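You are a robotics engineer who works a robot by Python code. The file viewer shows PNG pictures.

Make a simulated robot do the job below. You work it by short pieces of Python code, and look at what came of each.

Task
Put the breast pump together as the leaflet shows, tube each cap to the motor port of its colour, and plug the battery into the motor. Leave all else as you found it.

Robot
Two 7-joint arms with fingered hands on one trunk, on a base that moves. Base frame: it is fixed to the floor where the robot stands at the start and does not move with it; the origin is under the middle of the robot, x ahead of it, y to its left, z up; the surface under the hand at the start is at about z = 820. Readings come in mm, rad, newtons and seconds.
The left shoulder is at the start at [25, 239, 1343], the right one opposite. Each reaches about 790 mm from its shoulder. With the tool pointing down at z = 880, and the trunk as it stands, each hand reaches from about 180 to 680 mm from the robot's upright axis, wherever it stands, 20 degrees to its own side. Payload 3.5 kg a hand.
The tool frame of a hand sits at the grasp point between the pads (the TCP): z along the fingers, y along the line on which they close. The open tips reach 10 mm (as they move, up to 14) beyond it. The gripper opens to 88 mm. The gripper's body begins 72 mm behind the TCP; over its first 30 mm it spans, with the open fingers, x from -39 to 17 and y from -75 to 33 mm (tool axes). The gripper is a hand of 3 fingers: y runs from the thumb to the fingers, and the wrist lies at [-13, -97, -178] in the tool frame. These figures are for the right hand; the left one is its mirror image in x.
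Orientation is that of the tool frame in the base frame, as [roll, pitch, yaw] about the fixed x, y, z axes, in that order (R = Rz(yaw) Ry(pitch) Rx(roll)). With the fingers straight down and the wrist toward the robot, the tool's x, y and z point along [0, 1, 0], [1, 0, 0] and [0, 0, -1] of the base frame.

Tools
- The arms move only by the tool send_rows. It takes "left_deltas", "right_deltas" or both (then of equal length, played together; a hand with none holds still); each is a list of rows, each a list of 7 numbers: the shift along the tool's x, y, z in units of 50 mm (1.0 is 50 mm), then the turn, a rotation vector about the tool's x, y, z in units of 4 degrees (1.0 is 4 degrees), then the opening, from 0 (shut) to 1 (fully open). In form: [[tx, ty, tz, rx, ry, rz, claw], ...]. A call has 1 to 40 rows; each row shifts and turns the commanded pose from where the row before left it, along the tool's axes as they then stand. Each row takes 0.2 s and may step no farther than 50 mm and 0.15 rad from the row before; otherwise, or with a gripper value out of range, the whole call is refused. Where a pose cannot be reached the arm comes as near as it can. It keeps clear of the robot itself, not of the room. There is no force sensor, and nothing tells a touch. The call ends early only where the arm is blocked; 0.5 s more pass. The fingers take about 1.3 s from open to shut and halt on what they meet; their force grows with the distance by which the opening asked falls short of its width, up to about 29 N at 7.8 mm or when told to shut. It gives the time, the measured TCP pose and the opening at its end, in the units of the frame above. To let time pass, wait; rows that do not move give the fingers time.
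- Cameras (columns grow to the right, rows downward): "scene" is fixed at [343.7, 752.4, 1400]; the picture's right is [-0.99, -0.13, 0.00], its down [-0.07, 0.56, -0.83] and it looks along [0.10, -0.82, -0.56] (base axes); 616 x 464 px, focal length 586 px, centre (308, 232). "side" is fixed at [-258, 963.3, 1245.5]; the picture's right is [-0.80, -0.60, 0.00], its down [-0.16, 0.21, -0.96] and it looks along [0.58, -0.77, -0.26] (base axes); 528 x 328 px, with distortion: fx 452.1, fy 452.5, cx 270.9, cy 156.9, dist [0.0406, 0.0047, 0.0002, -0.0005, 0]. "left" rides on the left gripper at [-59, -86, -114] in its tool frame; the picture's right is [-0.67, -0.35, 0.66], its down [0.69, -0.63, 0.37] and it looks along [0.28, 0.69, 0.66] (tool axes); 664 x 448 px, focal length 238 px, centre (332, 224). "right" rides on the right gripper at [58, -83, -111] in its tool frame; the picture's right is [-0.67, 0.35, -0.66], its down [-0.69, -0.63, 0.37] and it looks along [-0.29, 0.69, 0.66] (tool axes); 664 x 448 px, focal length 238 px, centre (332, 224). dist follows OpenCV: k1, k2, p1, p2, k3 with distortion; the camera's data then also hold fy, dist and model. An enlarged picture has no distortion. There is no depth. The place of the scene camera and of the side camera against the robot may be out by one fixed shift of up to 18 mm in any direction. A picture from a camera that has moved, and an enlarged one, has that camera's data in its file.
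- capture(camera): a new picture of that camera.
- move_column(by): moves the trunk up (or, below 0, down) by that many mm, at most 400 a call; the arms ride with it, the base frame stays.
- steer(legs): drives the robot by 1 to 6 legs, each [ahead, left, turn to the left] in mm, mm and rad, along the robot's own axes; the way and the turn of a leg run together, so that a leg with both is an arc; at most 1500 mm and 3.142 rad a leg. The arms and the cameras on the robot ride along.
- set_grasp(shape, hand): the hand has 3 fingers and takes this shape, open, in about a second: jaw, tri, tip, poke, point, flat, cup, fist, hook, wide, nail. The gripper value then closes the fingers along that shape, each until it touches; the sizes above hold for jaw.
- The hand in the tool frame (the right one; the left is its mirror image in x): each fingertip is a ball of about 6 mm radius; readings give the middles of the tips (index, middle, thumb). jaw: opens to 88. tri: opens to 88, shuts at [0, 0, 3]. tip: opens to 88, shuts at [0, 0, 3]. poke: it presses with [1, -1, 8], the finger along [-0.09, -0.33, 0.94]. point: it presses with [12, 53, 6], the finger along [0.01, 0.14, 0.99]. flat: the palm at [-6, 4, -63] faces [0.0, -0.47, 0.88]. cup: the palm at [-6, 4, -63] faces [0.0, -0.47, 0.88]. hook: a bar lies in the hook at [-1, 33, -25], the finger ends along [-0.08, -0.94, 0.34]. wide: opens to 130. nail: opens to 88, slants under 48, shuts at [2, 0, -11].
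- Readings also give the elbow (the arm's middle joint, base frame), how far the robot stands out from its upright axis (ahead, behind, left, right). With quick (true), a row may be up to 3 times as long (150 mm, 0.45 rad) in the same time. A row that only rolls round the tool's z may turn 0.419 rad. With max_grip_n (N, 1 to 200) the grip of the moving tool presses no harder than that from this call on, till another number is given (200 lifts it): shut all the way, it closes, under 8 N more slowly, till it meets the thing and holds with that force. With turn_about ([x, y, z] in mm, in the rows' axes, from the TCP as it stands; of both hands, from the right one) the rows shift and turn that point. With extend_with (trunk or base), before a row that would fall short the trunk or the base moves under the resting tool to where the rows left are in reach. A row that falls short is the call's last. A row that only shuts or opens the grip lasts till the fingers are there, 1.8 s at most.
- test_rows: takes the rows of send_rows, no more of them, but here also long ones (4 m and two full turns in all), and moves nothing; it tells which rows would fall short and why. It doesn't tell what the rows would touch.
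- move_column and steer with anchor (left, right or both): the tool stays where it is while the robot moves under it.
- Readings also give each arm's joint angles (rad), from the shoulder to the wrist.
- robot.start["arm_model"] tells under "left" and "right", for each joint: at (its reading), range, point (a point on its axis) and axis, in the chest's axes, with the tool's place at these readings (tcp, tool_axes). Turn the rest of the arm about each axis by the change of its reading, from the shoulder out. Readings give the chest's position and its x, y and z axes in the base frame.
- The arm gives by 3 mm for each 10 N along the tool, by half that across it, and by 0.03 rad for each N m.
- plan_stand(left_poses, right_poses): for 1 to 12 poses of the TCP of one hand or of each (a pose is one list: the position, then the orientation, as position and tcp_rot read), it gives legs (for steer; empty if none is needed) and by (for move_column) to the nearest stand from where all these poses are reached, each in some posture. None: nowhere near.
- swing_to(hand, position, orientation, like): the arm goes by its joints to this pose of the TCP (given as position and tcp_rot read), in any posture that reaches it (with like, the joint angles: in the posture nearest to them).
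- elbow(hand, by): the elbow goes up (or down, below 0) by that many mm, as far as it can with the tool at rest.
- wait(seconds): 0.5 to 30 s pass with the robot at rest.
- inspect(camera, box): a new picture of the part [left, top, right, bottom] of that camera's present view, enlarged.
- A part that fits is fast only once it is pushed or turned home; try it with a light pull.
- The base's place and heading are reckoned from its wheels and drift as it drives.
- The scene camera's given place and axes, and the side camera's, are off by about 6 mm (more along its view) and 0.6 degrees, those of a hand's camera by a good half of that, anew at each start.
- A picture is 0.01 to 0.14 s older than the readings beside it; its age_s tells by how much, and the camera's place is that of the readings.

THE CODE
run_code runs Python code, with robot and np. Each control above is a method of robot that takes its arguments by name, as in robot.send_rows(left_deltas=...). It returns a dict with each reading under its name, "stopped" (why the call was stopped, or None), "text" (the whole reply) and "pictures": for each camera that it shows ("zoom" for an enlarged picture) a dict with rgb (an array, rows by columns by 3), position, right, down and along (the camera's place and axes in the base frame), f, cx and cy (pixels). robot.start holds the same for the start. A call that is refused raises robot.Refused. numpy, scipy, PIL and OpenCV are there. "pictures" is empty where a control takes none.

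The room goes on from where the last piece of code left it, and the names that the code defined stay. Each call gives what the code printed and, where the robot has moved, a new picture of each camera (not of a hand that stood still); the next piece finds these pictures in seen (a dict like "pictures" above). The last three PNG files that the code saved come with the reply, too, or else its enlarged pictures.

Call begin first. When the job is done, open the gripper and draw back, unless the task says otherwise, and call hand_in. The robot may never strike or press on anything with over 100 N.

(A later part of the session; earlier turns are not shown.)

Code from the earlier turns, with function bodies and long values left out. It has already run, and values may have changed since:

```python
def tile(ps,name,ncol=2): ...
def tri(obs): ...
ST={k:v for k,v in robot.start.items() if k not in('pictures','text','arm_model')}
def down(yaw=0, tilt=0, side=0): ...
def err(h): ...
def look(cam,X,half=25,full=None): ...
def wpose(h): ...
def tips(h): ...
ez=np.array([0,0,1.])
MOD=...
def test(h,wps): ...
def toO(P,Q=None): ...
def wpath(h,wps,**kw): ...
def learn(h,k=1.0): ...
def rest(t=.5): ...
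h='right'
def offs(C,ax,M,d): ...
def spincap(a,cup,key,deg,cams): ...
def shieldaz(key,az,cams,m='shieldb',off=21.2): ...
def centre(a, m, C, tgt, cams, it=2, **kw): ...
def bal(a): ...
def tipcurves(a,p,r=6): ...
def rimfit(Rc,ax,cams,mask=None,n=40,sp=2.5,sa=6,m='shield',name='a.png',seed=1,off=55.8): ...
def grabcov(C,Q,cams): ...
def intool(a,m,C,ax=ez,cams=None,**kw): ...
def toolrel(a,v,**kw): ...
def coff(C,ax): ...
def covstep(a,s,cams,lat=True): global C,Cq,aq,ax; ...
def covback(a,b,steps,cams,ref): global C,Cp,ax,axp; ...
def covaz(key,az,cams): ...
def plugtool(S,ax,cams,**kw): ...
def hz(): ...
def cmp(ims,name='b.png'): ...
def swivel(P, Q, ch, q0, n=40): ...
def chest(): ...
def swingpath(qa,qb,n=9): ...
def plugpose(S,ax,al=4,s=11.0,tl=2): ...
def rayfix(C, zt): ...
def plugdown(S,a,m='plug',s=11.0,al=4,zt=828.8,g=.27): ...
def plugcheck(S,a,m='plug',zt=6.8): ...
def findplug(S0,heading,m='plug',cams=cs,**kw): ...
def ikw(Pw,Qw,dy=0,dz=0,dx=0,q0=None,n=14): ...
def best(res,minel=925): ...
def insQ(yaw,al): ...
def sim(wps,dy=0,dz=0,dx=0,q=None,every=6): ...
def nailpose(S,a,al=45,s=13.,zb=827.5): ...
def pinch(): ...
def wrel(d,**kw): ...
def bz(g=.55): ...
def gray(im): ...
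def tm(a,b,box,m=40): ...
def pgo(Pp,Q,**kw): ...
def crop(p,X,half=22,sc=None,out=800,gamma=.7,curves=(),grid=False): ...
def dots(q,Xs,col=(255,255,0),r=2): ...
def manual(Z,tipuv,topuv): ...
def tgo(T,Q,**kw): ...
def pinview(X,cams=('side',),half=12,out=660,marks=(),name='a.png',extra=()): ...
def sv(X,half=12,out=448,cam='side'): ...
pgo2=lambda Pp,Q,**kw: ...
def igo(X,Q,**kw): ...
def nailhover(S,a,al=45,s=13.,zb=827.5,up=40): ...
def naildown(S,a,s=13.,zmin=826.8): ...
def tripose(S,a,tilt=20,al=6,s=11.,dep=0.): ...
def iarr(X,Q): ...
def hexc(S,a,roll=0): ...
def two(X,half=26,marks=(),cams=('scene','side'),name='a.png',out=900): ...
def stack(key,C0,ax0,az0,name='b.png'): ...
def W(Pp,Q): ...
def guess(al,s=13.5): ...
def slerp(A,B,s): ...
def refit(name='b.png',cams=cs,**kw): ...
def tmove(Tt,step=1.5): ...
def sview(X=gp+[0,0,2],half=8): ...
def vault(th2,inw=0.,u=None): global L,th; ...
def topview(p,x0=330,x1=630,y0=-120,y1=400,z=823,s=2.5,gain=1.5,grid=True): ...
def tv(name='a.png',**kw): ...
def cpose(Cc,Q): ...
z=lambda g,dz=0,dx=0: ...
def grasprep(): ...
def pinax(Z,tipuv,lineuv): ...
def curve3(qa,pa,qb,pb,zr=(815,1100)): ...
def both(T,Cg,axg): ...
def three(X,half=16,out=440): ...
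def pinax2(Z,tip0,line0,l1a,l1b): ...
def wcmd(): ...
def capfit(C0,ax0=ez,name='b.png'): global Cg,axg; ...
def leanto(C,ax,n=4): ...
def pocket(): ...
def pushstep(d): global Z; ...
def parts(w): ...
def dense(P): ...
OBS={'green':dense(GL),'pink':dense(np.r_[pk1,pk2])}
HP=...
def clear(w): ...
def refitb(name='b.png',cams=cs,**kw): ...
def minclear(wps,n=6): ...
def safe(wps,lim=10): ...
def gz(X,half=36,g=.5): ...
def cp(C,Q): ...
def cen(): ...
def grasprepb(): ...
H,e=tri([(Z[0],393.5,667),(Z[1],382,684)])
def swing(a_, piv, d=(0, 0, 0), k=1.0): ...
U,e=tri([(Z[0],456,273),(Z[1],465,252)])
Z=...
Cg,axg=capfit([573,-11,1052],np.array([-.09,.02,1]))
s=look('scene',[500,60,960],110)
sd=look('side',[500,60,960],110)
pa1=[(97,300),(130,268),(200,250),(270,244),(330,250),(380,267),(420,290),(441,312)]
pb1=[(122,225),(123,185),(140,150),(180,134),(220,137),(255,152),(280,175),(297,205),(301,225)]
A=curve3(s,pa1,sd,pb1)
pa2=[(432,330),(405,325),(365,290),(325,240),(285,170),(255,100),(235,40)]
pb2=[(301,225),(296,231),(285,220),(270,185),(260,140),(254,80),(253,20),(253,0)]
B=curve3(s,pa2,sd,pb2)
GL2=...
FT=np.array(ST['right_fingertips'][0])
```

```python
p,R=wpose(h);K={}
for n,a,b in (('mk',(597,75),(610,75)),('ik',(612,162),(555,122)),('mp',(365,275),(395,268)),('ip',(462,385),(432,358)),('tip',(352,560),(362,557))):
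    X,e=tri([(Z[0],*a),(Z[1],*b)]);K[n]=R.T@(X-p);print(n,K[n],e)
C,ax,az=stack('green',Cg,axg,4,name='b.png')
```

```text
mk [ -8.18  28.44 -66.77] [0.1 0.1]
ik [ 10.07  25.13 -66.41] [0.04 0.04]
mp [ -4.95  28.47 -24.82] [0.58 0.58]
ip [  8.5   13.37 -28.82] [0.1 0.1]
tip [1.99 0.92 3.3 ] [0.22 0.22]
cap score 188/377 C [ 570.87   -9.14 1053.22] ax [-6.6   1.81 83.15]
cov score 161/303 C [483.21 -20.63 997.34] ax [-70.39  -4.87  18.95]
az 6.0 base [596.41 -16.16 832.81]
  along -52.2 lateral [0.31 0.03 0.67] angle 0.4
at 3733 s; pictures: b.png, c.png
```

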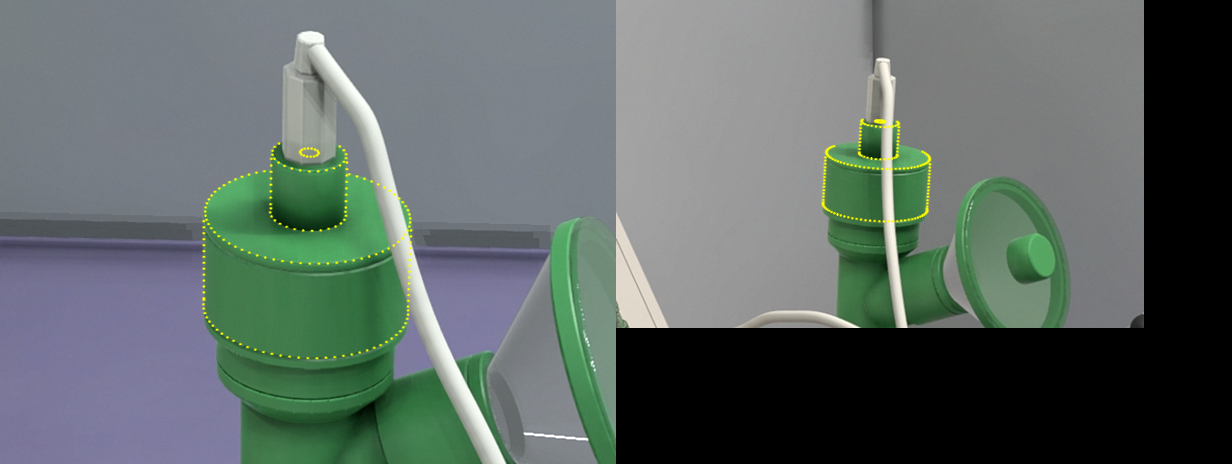

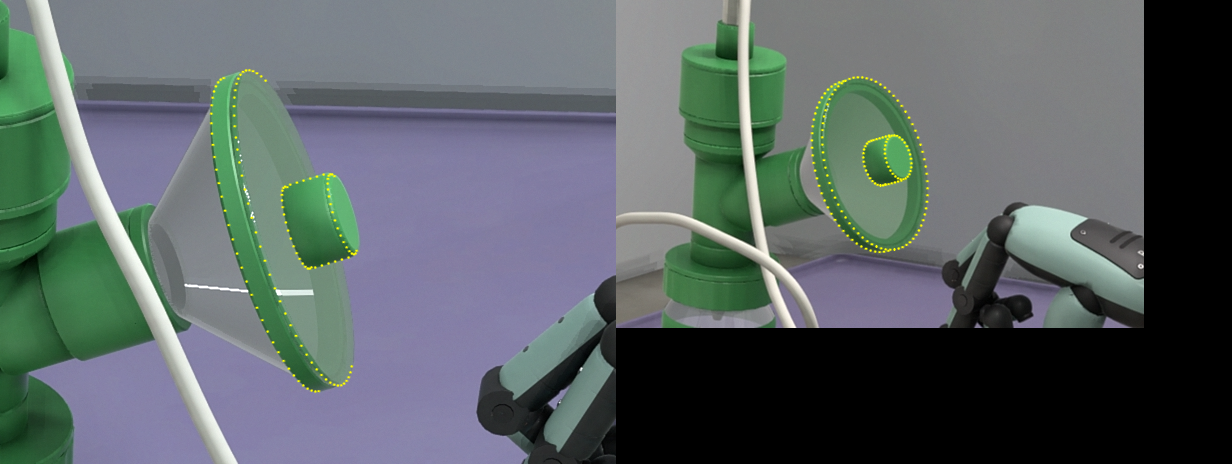

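```python
def setcover(Kc,k,key='cover'):
    k=np.array(k,float);k/=np.linalg.norm(k);u=np.cross(k,ez);u/=np.linalg.norm(u);v=np.cross(k,u);t=np.linspace(0,2*np.pi,40,endpoint=False)
    OBS[key]=np.r_[Kc+41*(np.outer(np.cos(t),u)+np.outer(np.sin(t),v)),[Kc+10*k]]
print(MOD['cov']['prof'])
setcover(np.array([483.2,-20.6,997.3]),np.sin(np.radians([-70.4,-4.9,18.95])))
HP0=list(HP)
HP[:]=[('ik',[10,25,-66],9),('mk',[-8,28,-67],9),('ipr',[9,22,-46],8),('mpr',[-7,29,-46],8),('mp',[-6,28,-25],8),('ip',[8,18,-28],8),('back',[0,8,-85],22)]+HP0[4:]
best=[]
for yaw in (-20,-10,0,10):
  for tl in (30,38,46):
    for sd_ in (0,-10,-20):
        Qp=down(yaw,tl,sd_);P=U+[0,0,6+3]-Qp@FT
        m=min(np.linalg.norm(O-(P+Qp@np.array(c,float)),axis=1).min()-r-2.5 for O in OBS.values() for n,c,r in HP)
        fd=Qp@np.array([-.09,-.33,.94]);best.append((round(m,1),yaw,tl,sd_,round(np.degrees(np.arccos(-fd[2])))))
print(sorted(best,reverse=True))
```

```text
[(-19, 41.0), (-12.8, 41.0), (-12.4, 10.7), (-0.5, 10.7), (0, 10.2)]
[(np.float64(16.9), 0, 46, -10, 30), (np.float64(15.4), -20, 46, 0, 27), (np.float64(15.3), 10, 46, -20, 34), (np.float64(14.5), -10, 46, -10, 30), (np.float64(12.9), -10, 46, 0, 27), (np.float64(12.8), 10, 46, -10, 30), (np.float64(12.1), -10, 38, -10, 23), (np.float64(11.4), 10, 38, -20, 29), (np.float64(11.4), 0, 38, -10, 23), (np.float64(11.0), 0, 46, -20, 34), (np.float64(10.3), -20, 46, -10, 30), (np.float64(8.9), 0, 30, -10, 18), (np.float64(8.4), -20, 38, 0, 19), (np.float64(8.3), 0, 46, 0, 27), (np.float64(8.0), 10, 38, -10, 23), (np.float64(7.3), -20, 38, -10, 23), (np.float64(7.1), 0, 38, -20, 29), (np.float64(7.0), 10, 30, -10, 18), (np.float64(6.3), 10, 30, -20, 25), (np.float64(6.0), -10, 30, -10, 18), (np.float64(5.6), -10, 46, -20, 34), (np.float64(4.5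), -10, 38, 0, 19), (np.float64(3.4), 10, 46, 0, 27), (np.float64(2.3), -20, 30, -10, 18), (np.float64(2.2), -20, 30, 0, 12), (np.float64(1.7), -10, 38, -20, 29), (np.float64(1.5), 0, 30, -20, 25), (np.float64(0.7), 0, 38, 0, 19), (np.float64(0.3), -10, 30, 0, 12), (np.float64(-1.1), 0, 30, 0, 12), (np.float64(-1.7), 10, 30, 0, 12), (np.float64(-3.0), 10, 38, 0, 19), (np.float64(-3.5), -10, 30, -20, 25), (np.float64(-3.6), -20, 46, -20, 34), (np.float64(-5.0), -20, 38, -20, 29), (np.float64(-8.2), -20, 30, -20, 25)]
at 3733 s; pictures: none, as the robot has not moved
```

```python
Qp=down(-8,43,-6);P=U+[0,0,6+3]-Qp@FT
wps=[(P+[-38,-3,7],Qp),(P+[-12,0,3],Qp),(P+[0,0,1],Qp)]
if safe(wps,8):
    wpath(h,wps,step=7,astep=3,quiet=True);rest();learn(h)
    print(tips(h)[0],U)
    Z=gz(U,half=28);tile([dots(q,[U,tips(h)[0]]) for q in Z],'a.png',2)
```

```text
(14, 'cover', 'mk', array([486.,  33., 906.])) every row is in reach
[489.06  34.93 906.19] [488.92  34.77 894.69]
at 3737 s; pictures: scene, right, side, a.png
```

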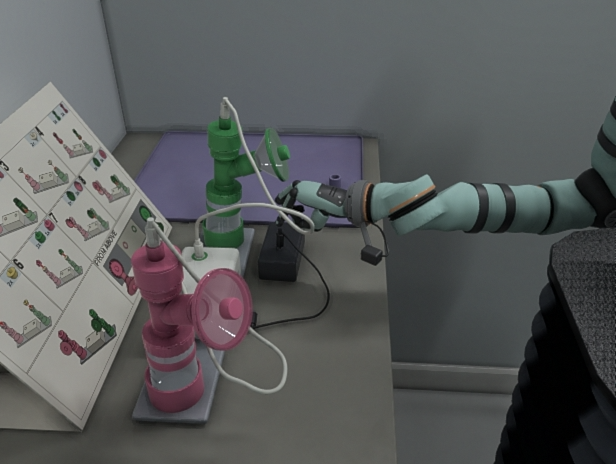

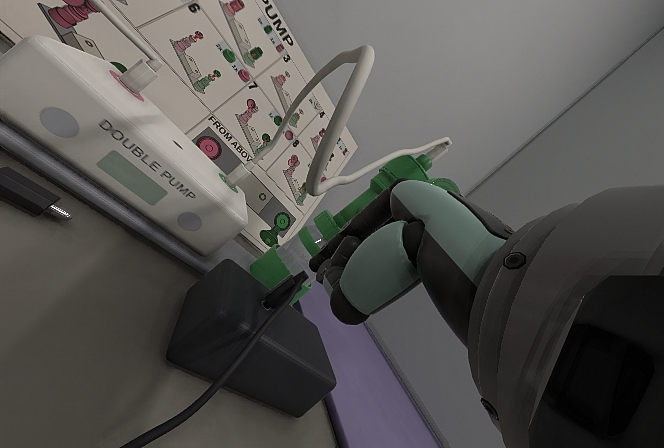

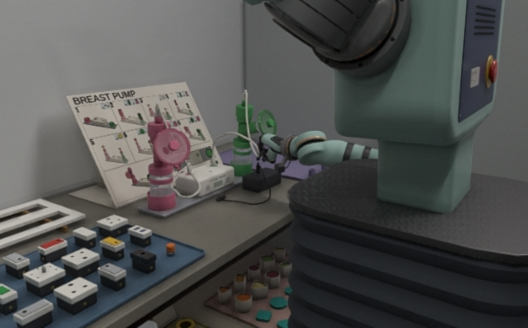

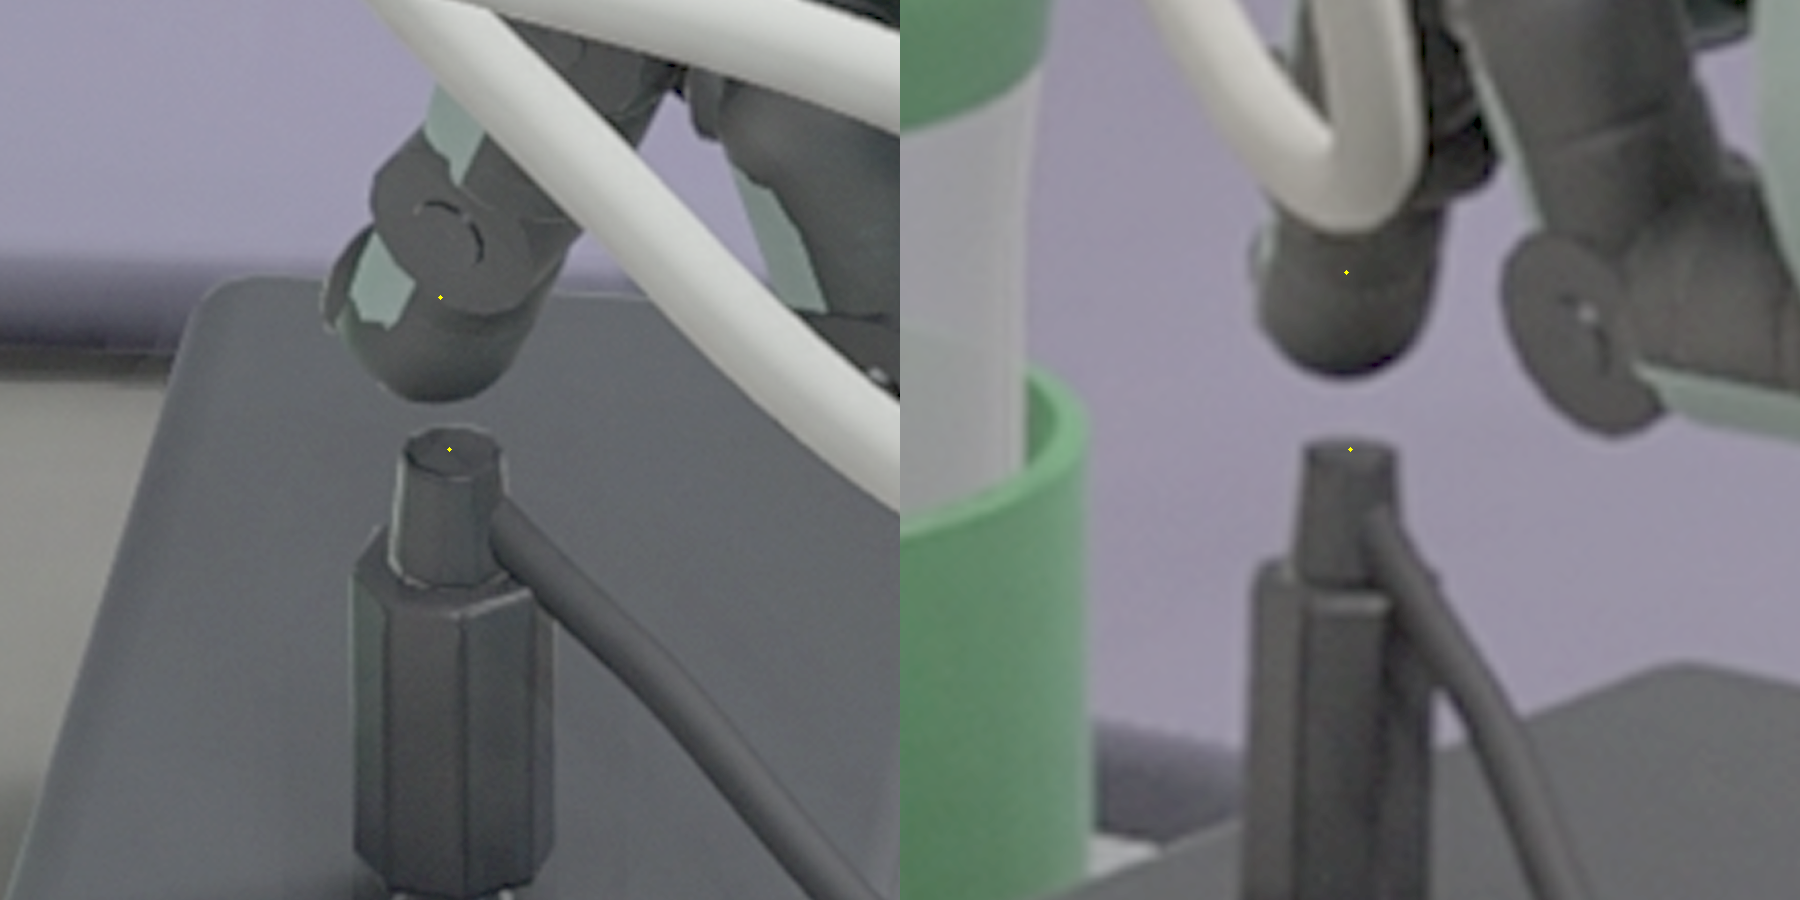

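```python
B,e=tri([(Z[0],435,315),(Z[1],442,292)]);print(B,e)
d=U-B+[-.3,.3,6];wrel(d,step=1.5);e0=err(h)[0];print(tips(h)[0])
ZZ=gz(H+[0,0,22],half=30)
for i in range(2):
    wrel([0,0,-1.3],step=.7);print(err(h)[0]-e0,tips(h)[0],ST['right_fingertips'][0])
ZZ+=gz(H+[0,0,22],half=30)
tile([dots(q,[H,U,H+[0,0,30.2]]) for q in ZZ],'a.png',2)
```

```text
[489.49  34.83 904.79] [0.02 0.02]
[489.26  34.03 902.19]
[-1.3  0.3 -0.9] [487.96  34.33 900.  ] [2.1, 0.8, 2.6]
[-1.6  1.3 -0. ] [487.66  35.33 899.6 ] [2.1, 0.8, 2.6]
at 3740 s; pictures: scene, right, side, a.png
```

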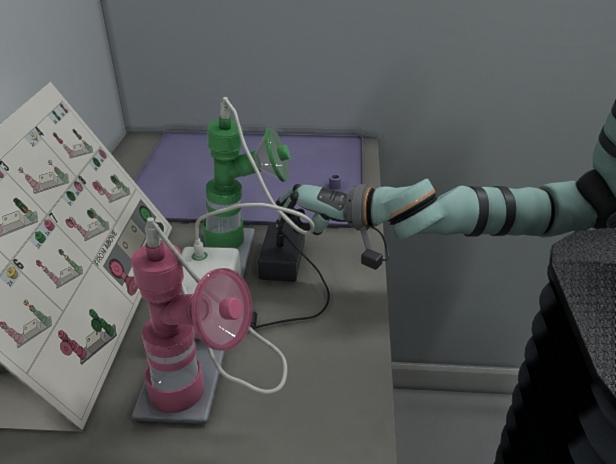

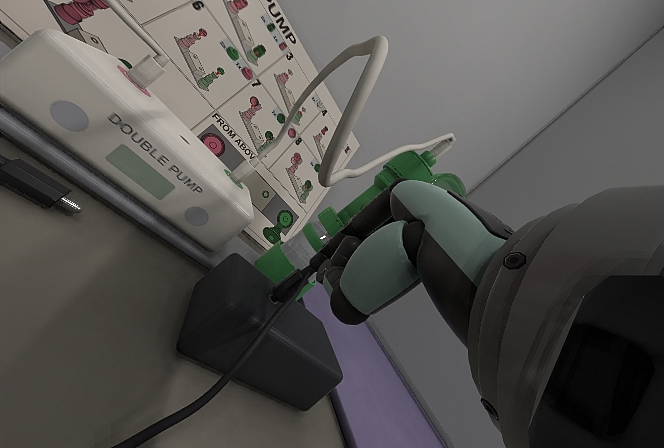

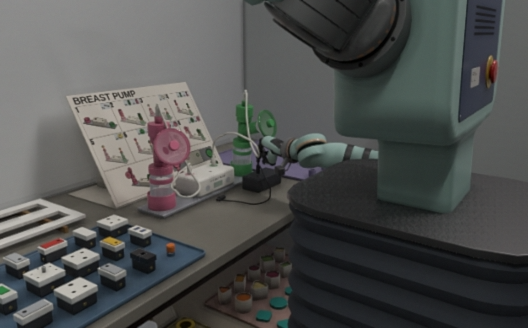

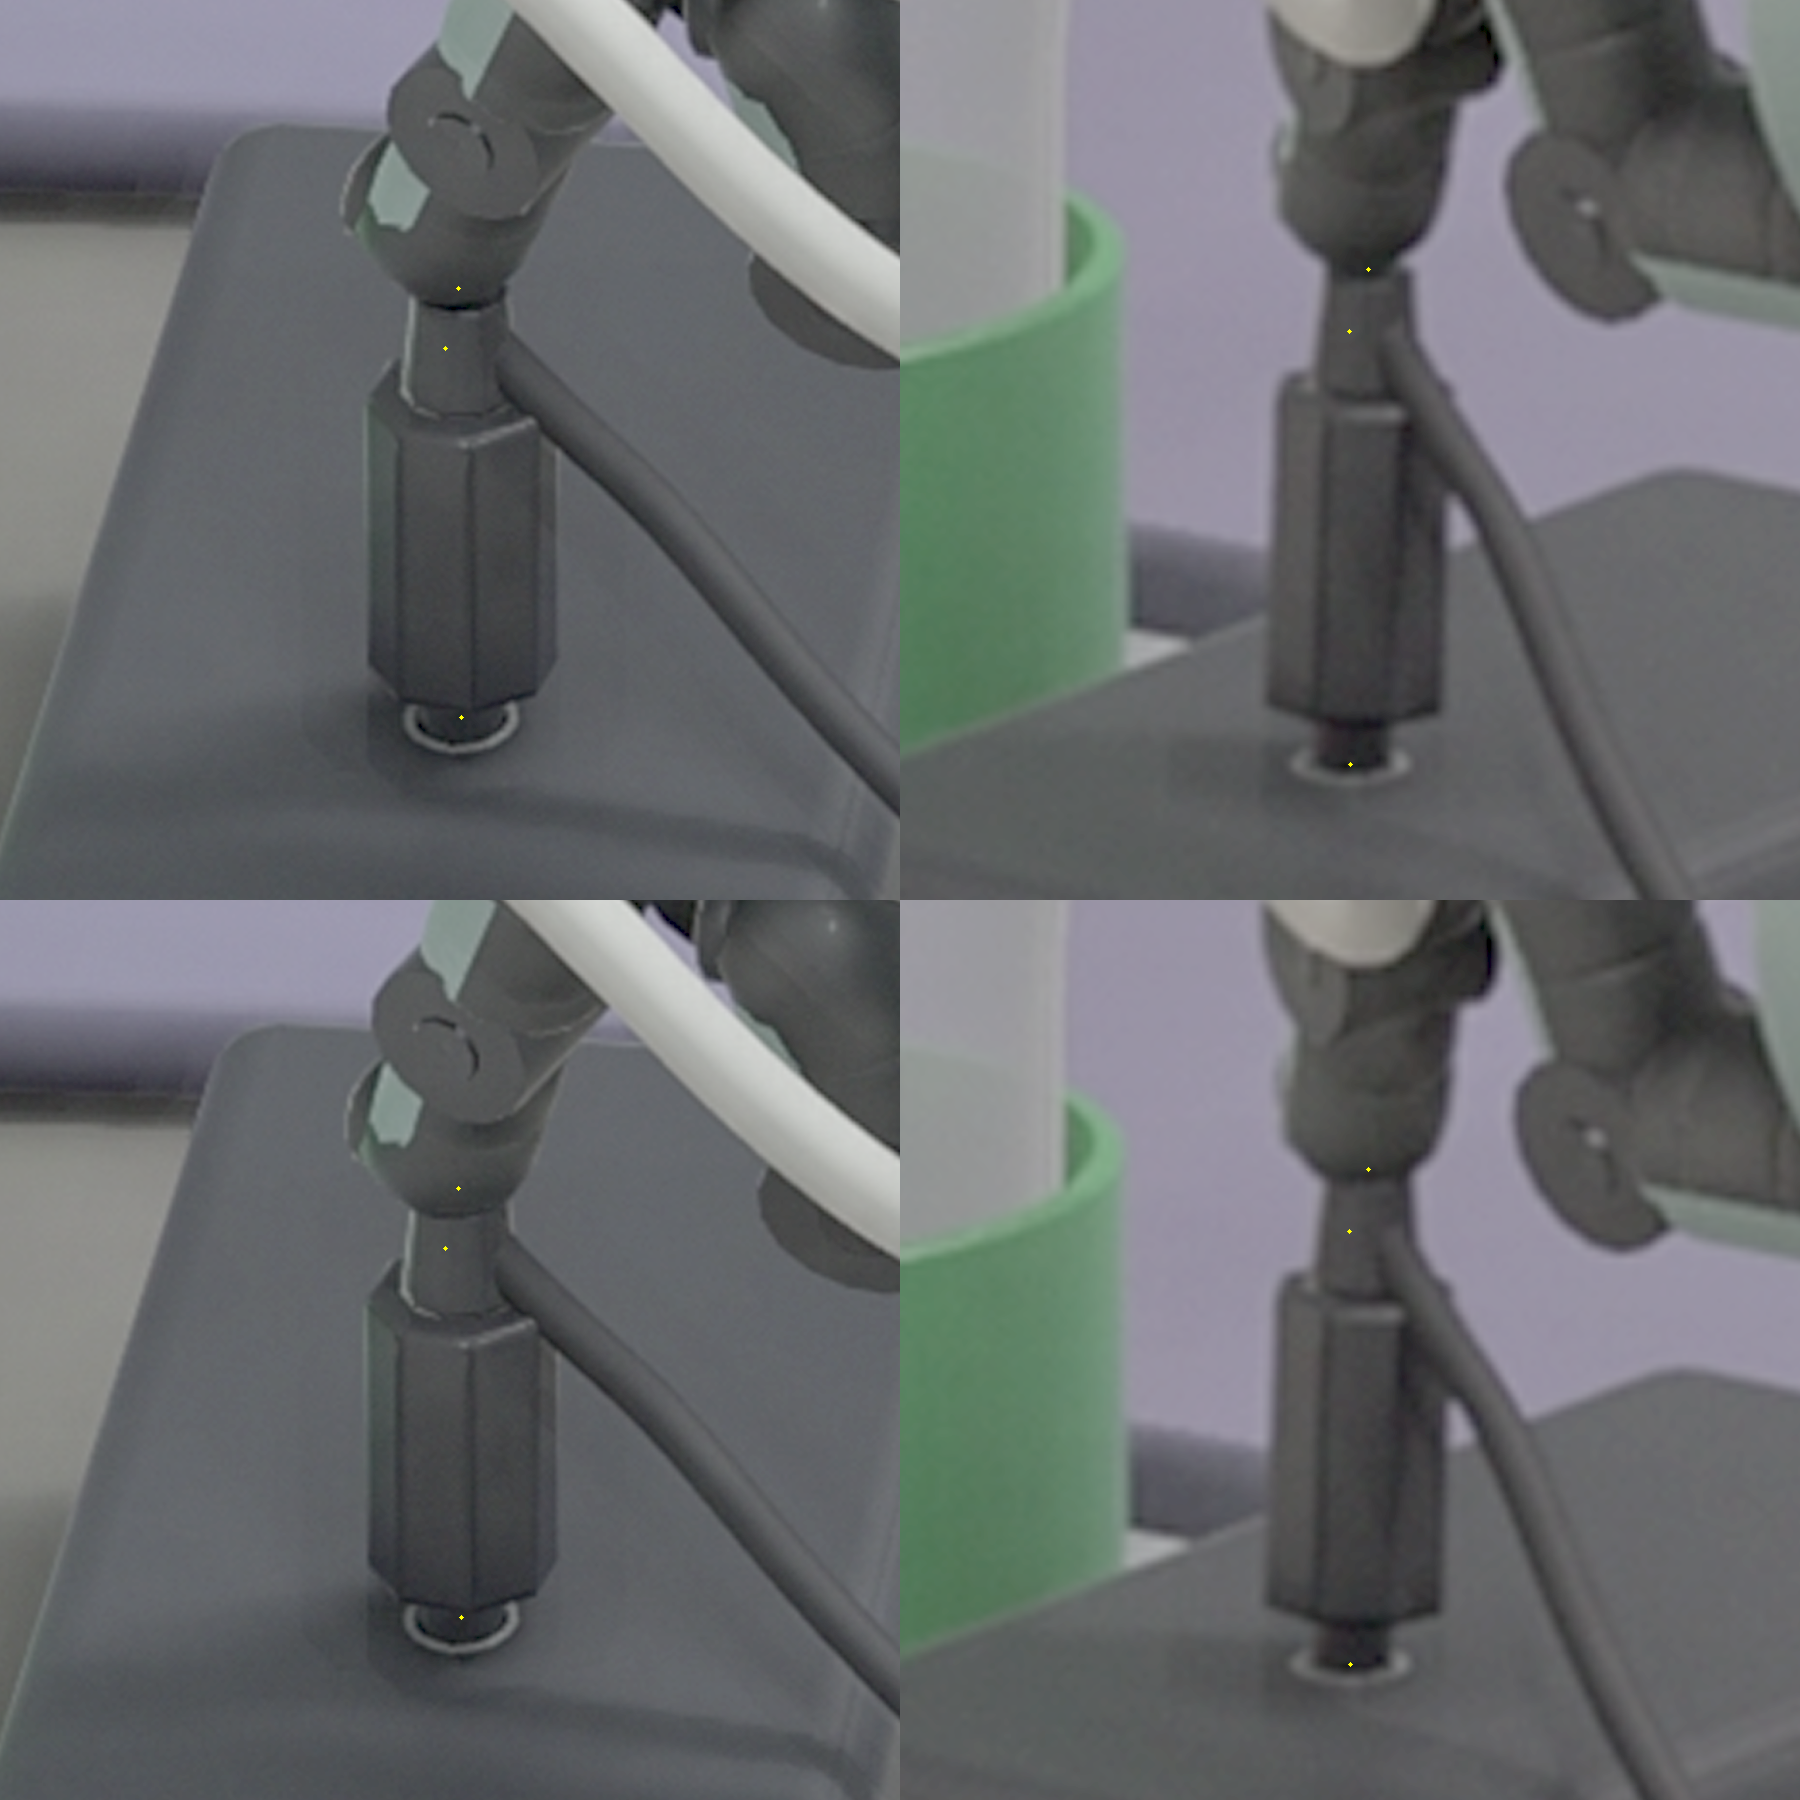

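```python
ZZ=[]
for i in range(2):
    wrel([0,0,-1.5],step=.7);print(err(h)[0]-e0,tips(h)[0],ST['right_fingertips'][0])
    ZZ+=gz(H+[0,0,26],half=34)
tile([dots(q,[H,U,H+[0,0,30.2]]) for q in ZZ],'a.png',2)
```

```text
[-1.8  1.6  1.3] [487.47  35.63 899.4 ] [2.1, 0.8, 2.6]
[-0.6  0.1  2.8] [488.67  34.13 899.41] [2.1, 0.8, 2.6]
at 3743 s; pictures: scene, side, a.png
```

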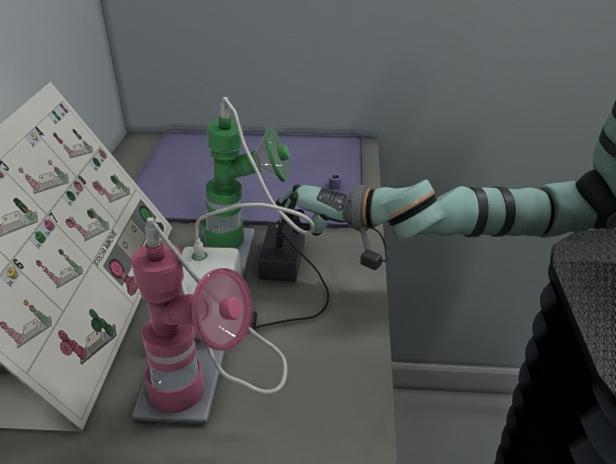

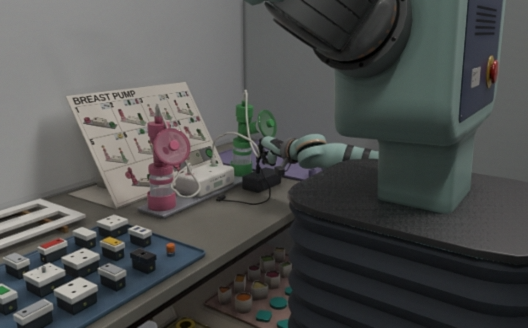

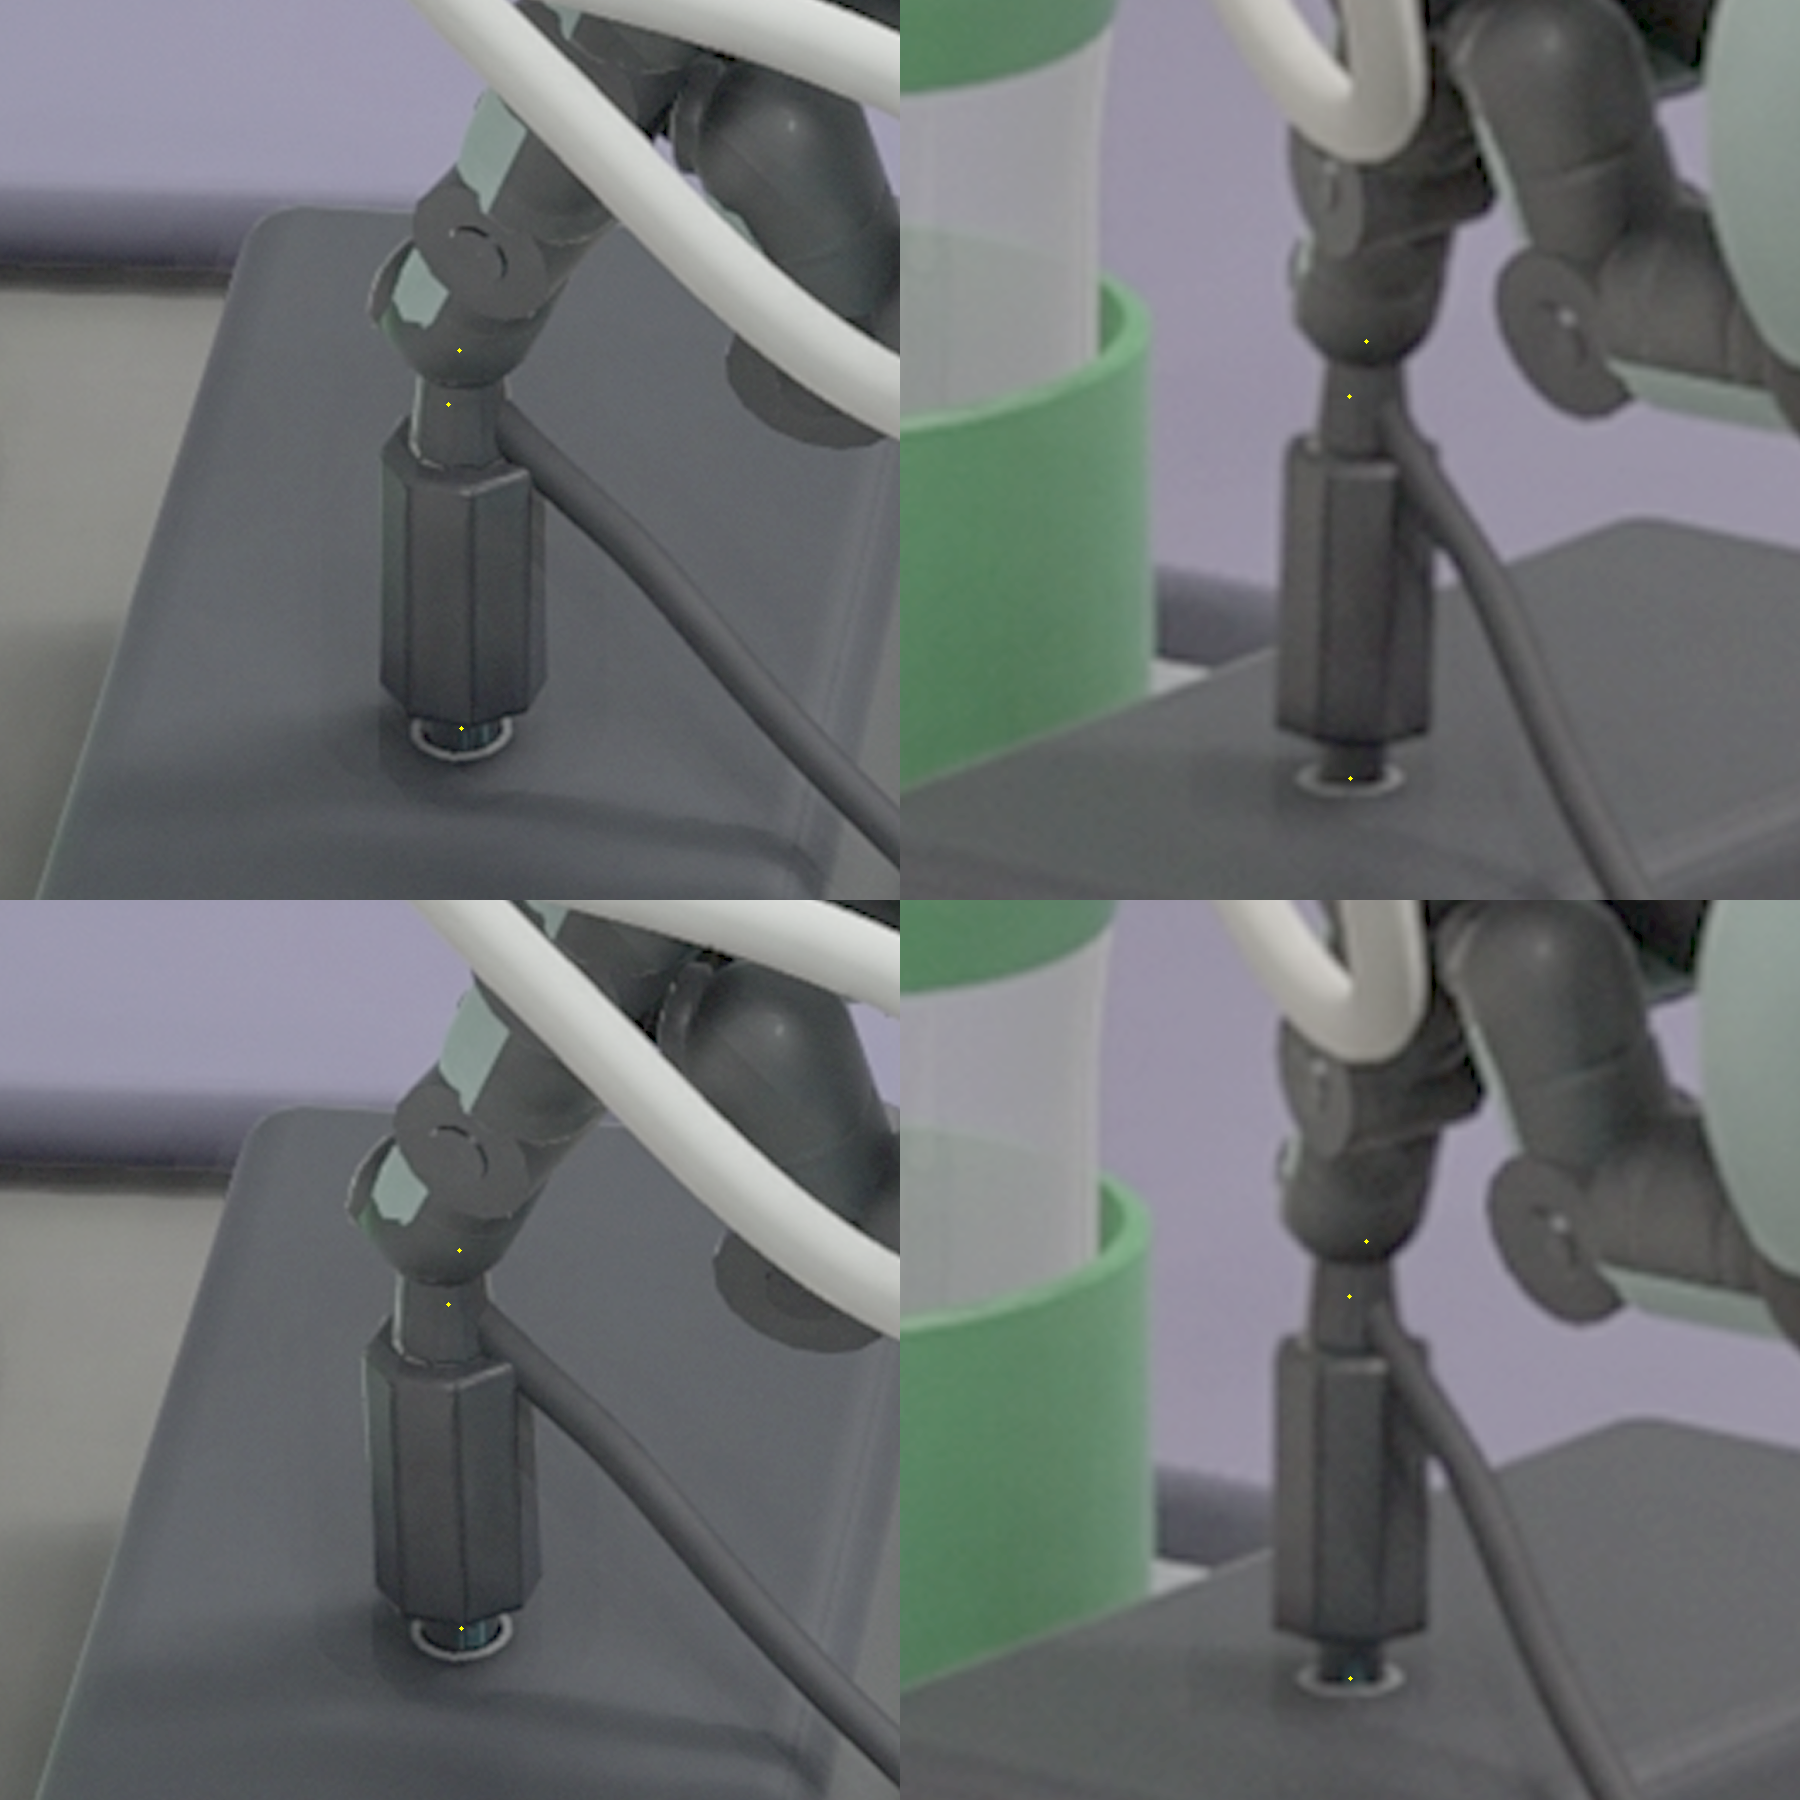

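```python
ZZ=[]
for i in range(2):
    wrel([-.6,.2,-1.4],step=.7);print(err(h)[0]-e0,tips(h)[0],ST['right_fingertips'][0])
    ZZ+=gz(H+[0,0,26],half=34)
tile([dots(q,[H,U,H+[0,0,30.2]]) for q in ZZ],'a.png',2)
```

```text
[0.3 0.5 2.6] [489.91  33.27 898.65] [0.8, 2.2, 2.9]
[0.2 1.6 1. ] [488.27  35.22 893.51] [1.4, 0.0, 3.7]
at 3746 s; pictures: scene, right, side, a.png
```

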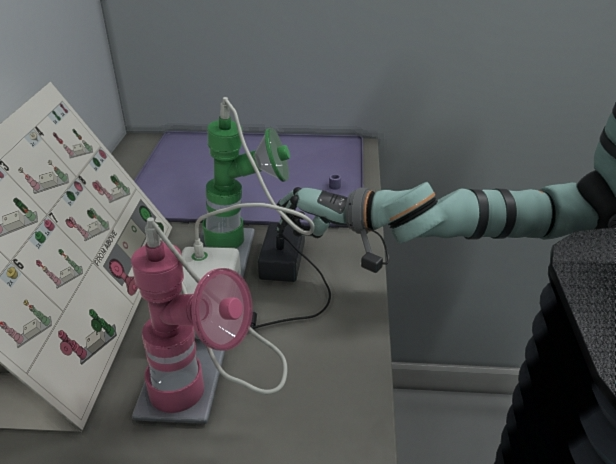

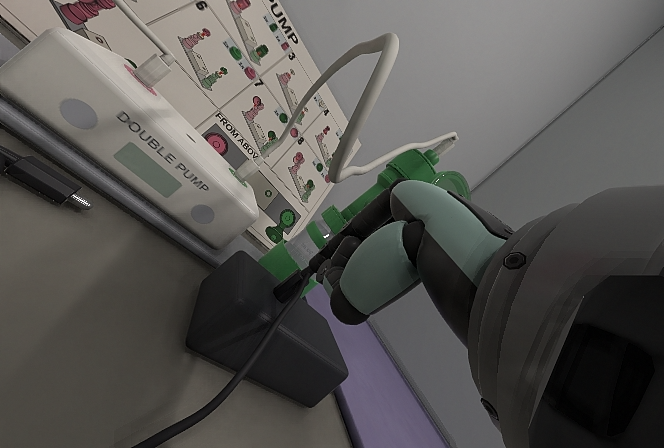

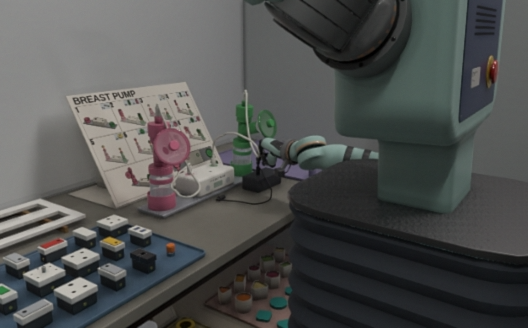

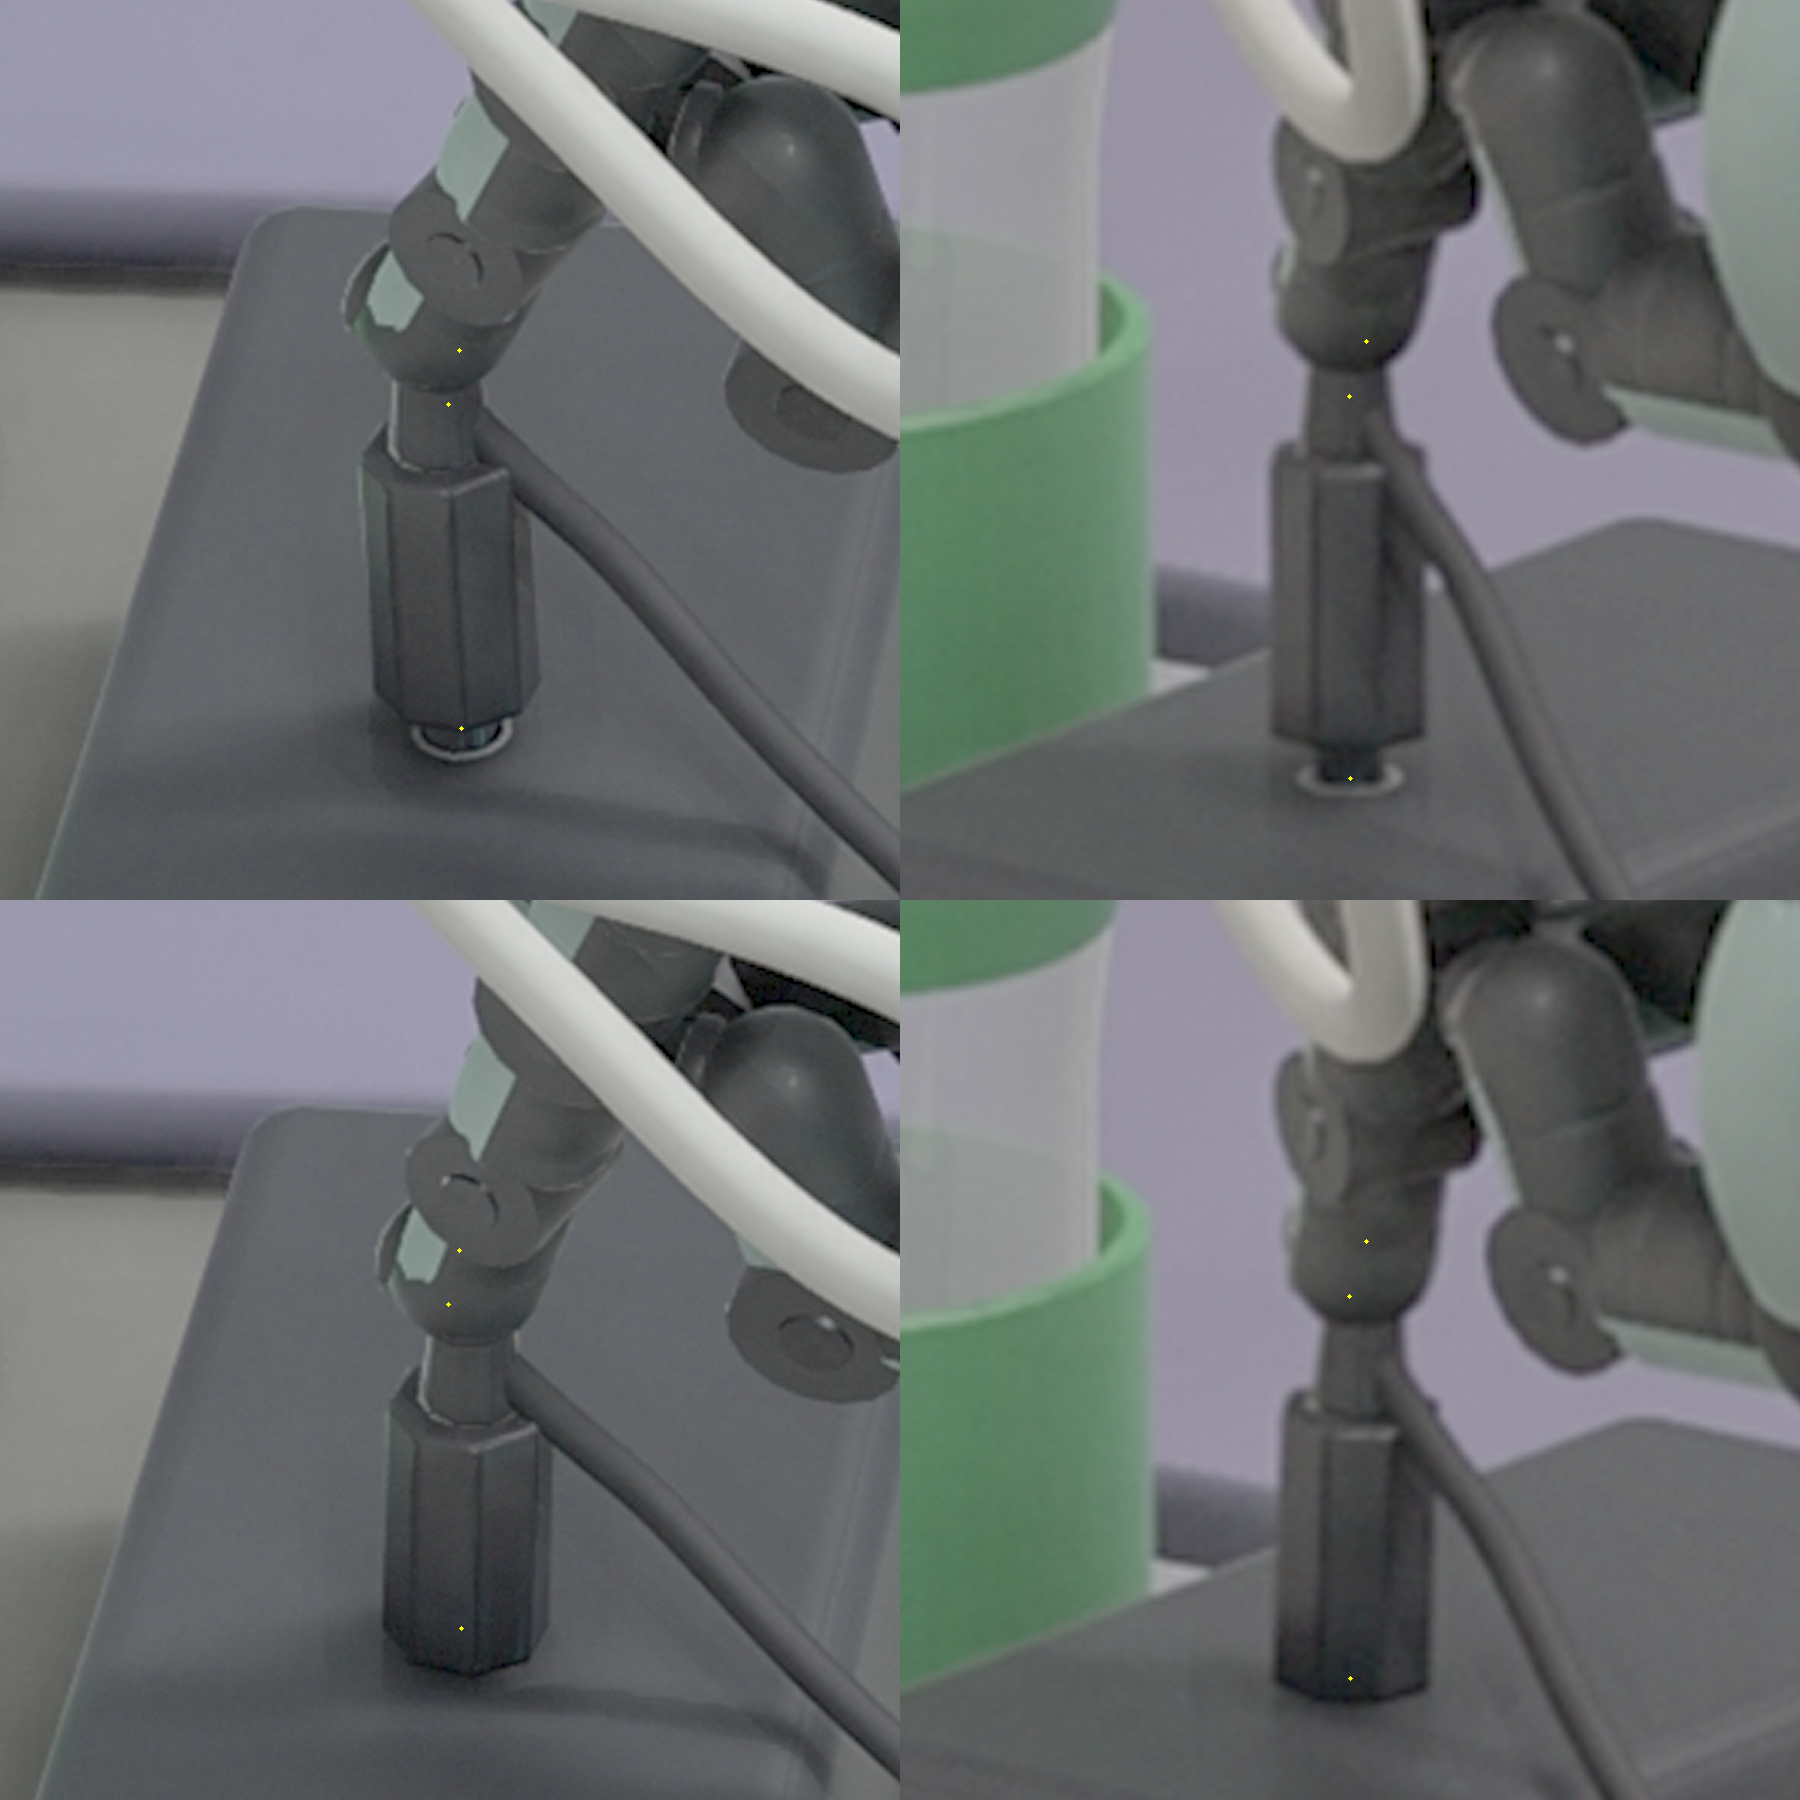

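```python
wrel([0,0,-2.2],step=.7);print(err(h)[0]-e0,tips(h)[0]);ZZ=gz(H+[0,0,16],half=24)
wrel([0,0,9],step=2);wrel([-40,-2,6],step=7)
ZZ+=gz(H+[0,0,16],half=24)
tile([dots(q,[H,H+[0,0,30.2]]) for q in ZZ],'a.png',2)
tv('b.png',x0=290,x1=600,y0=-100,y1=400)
```

```text
[1.  1.2 2.9] [488.8   36.1  894.42]
at 3751 s; pictures: scene, right, side, a.png, b.png
```

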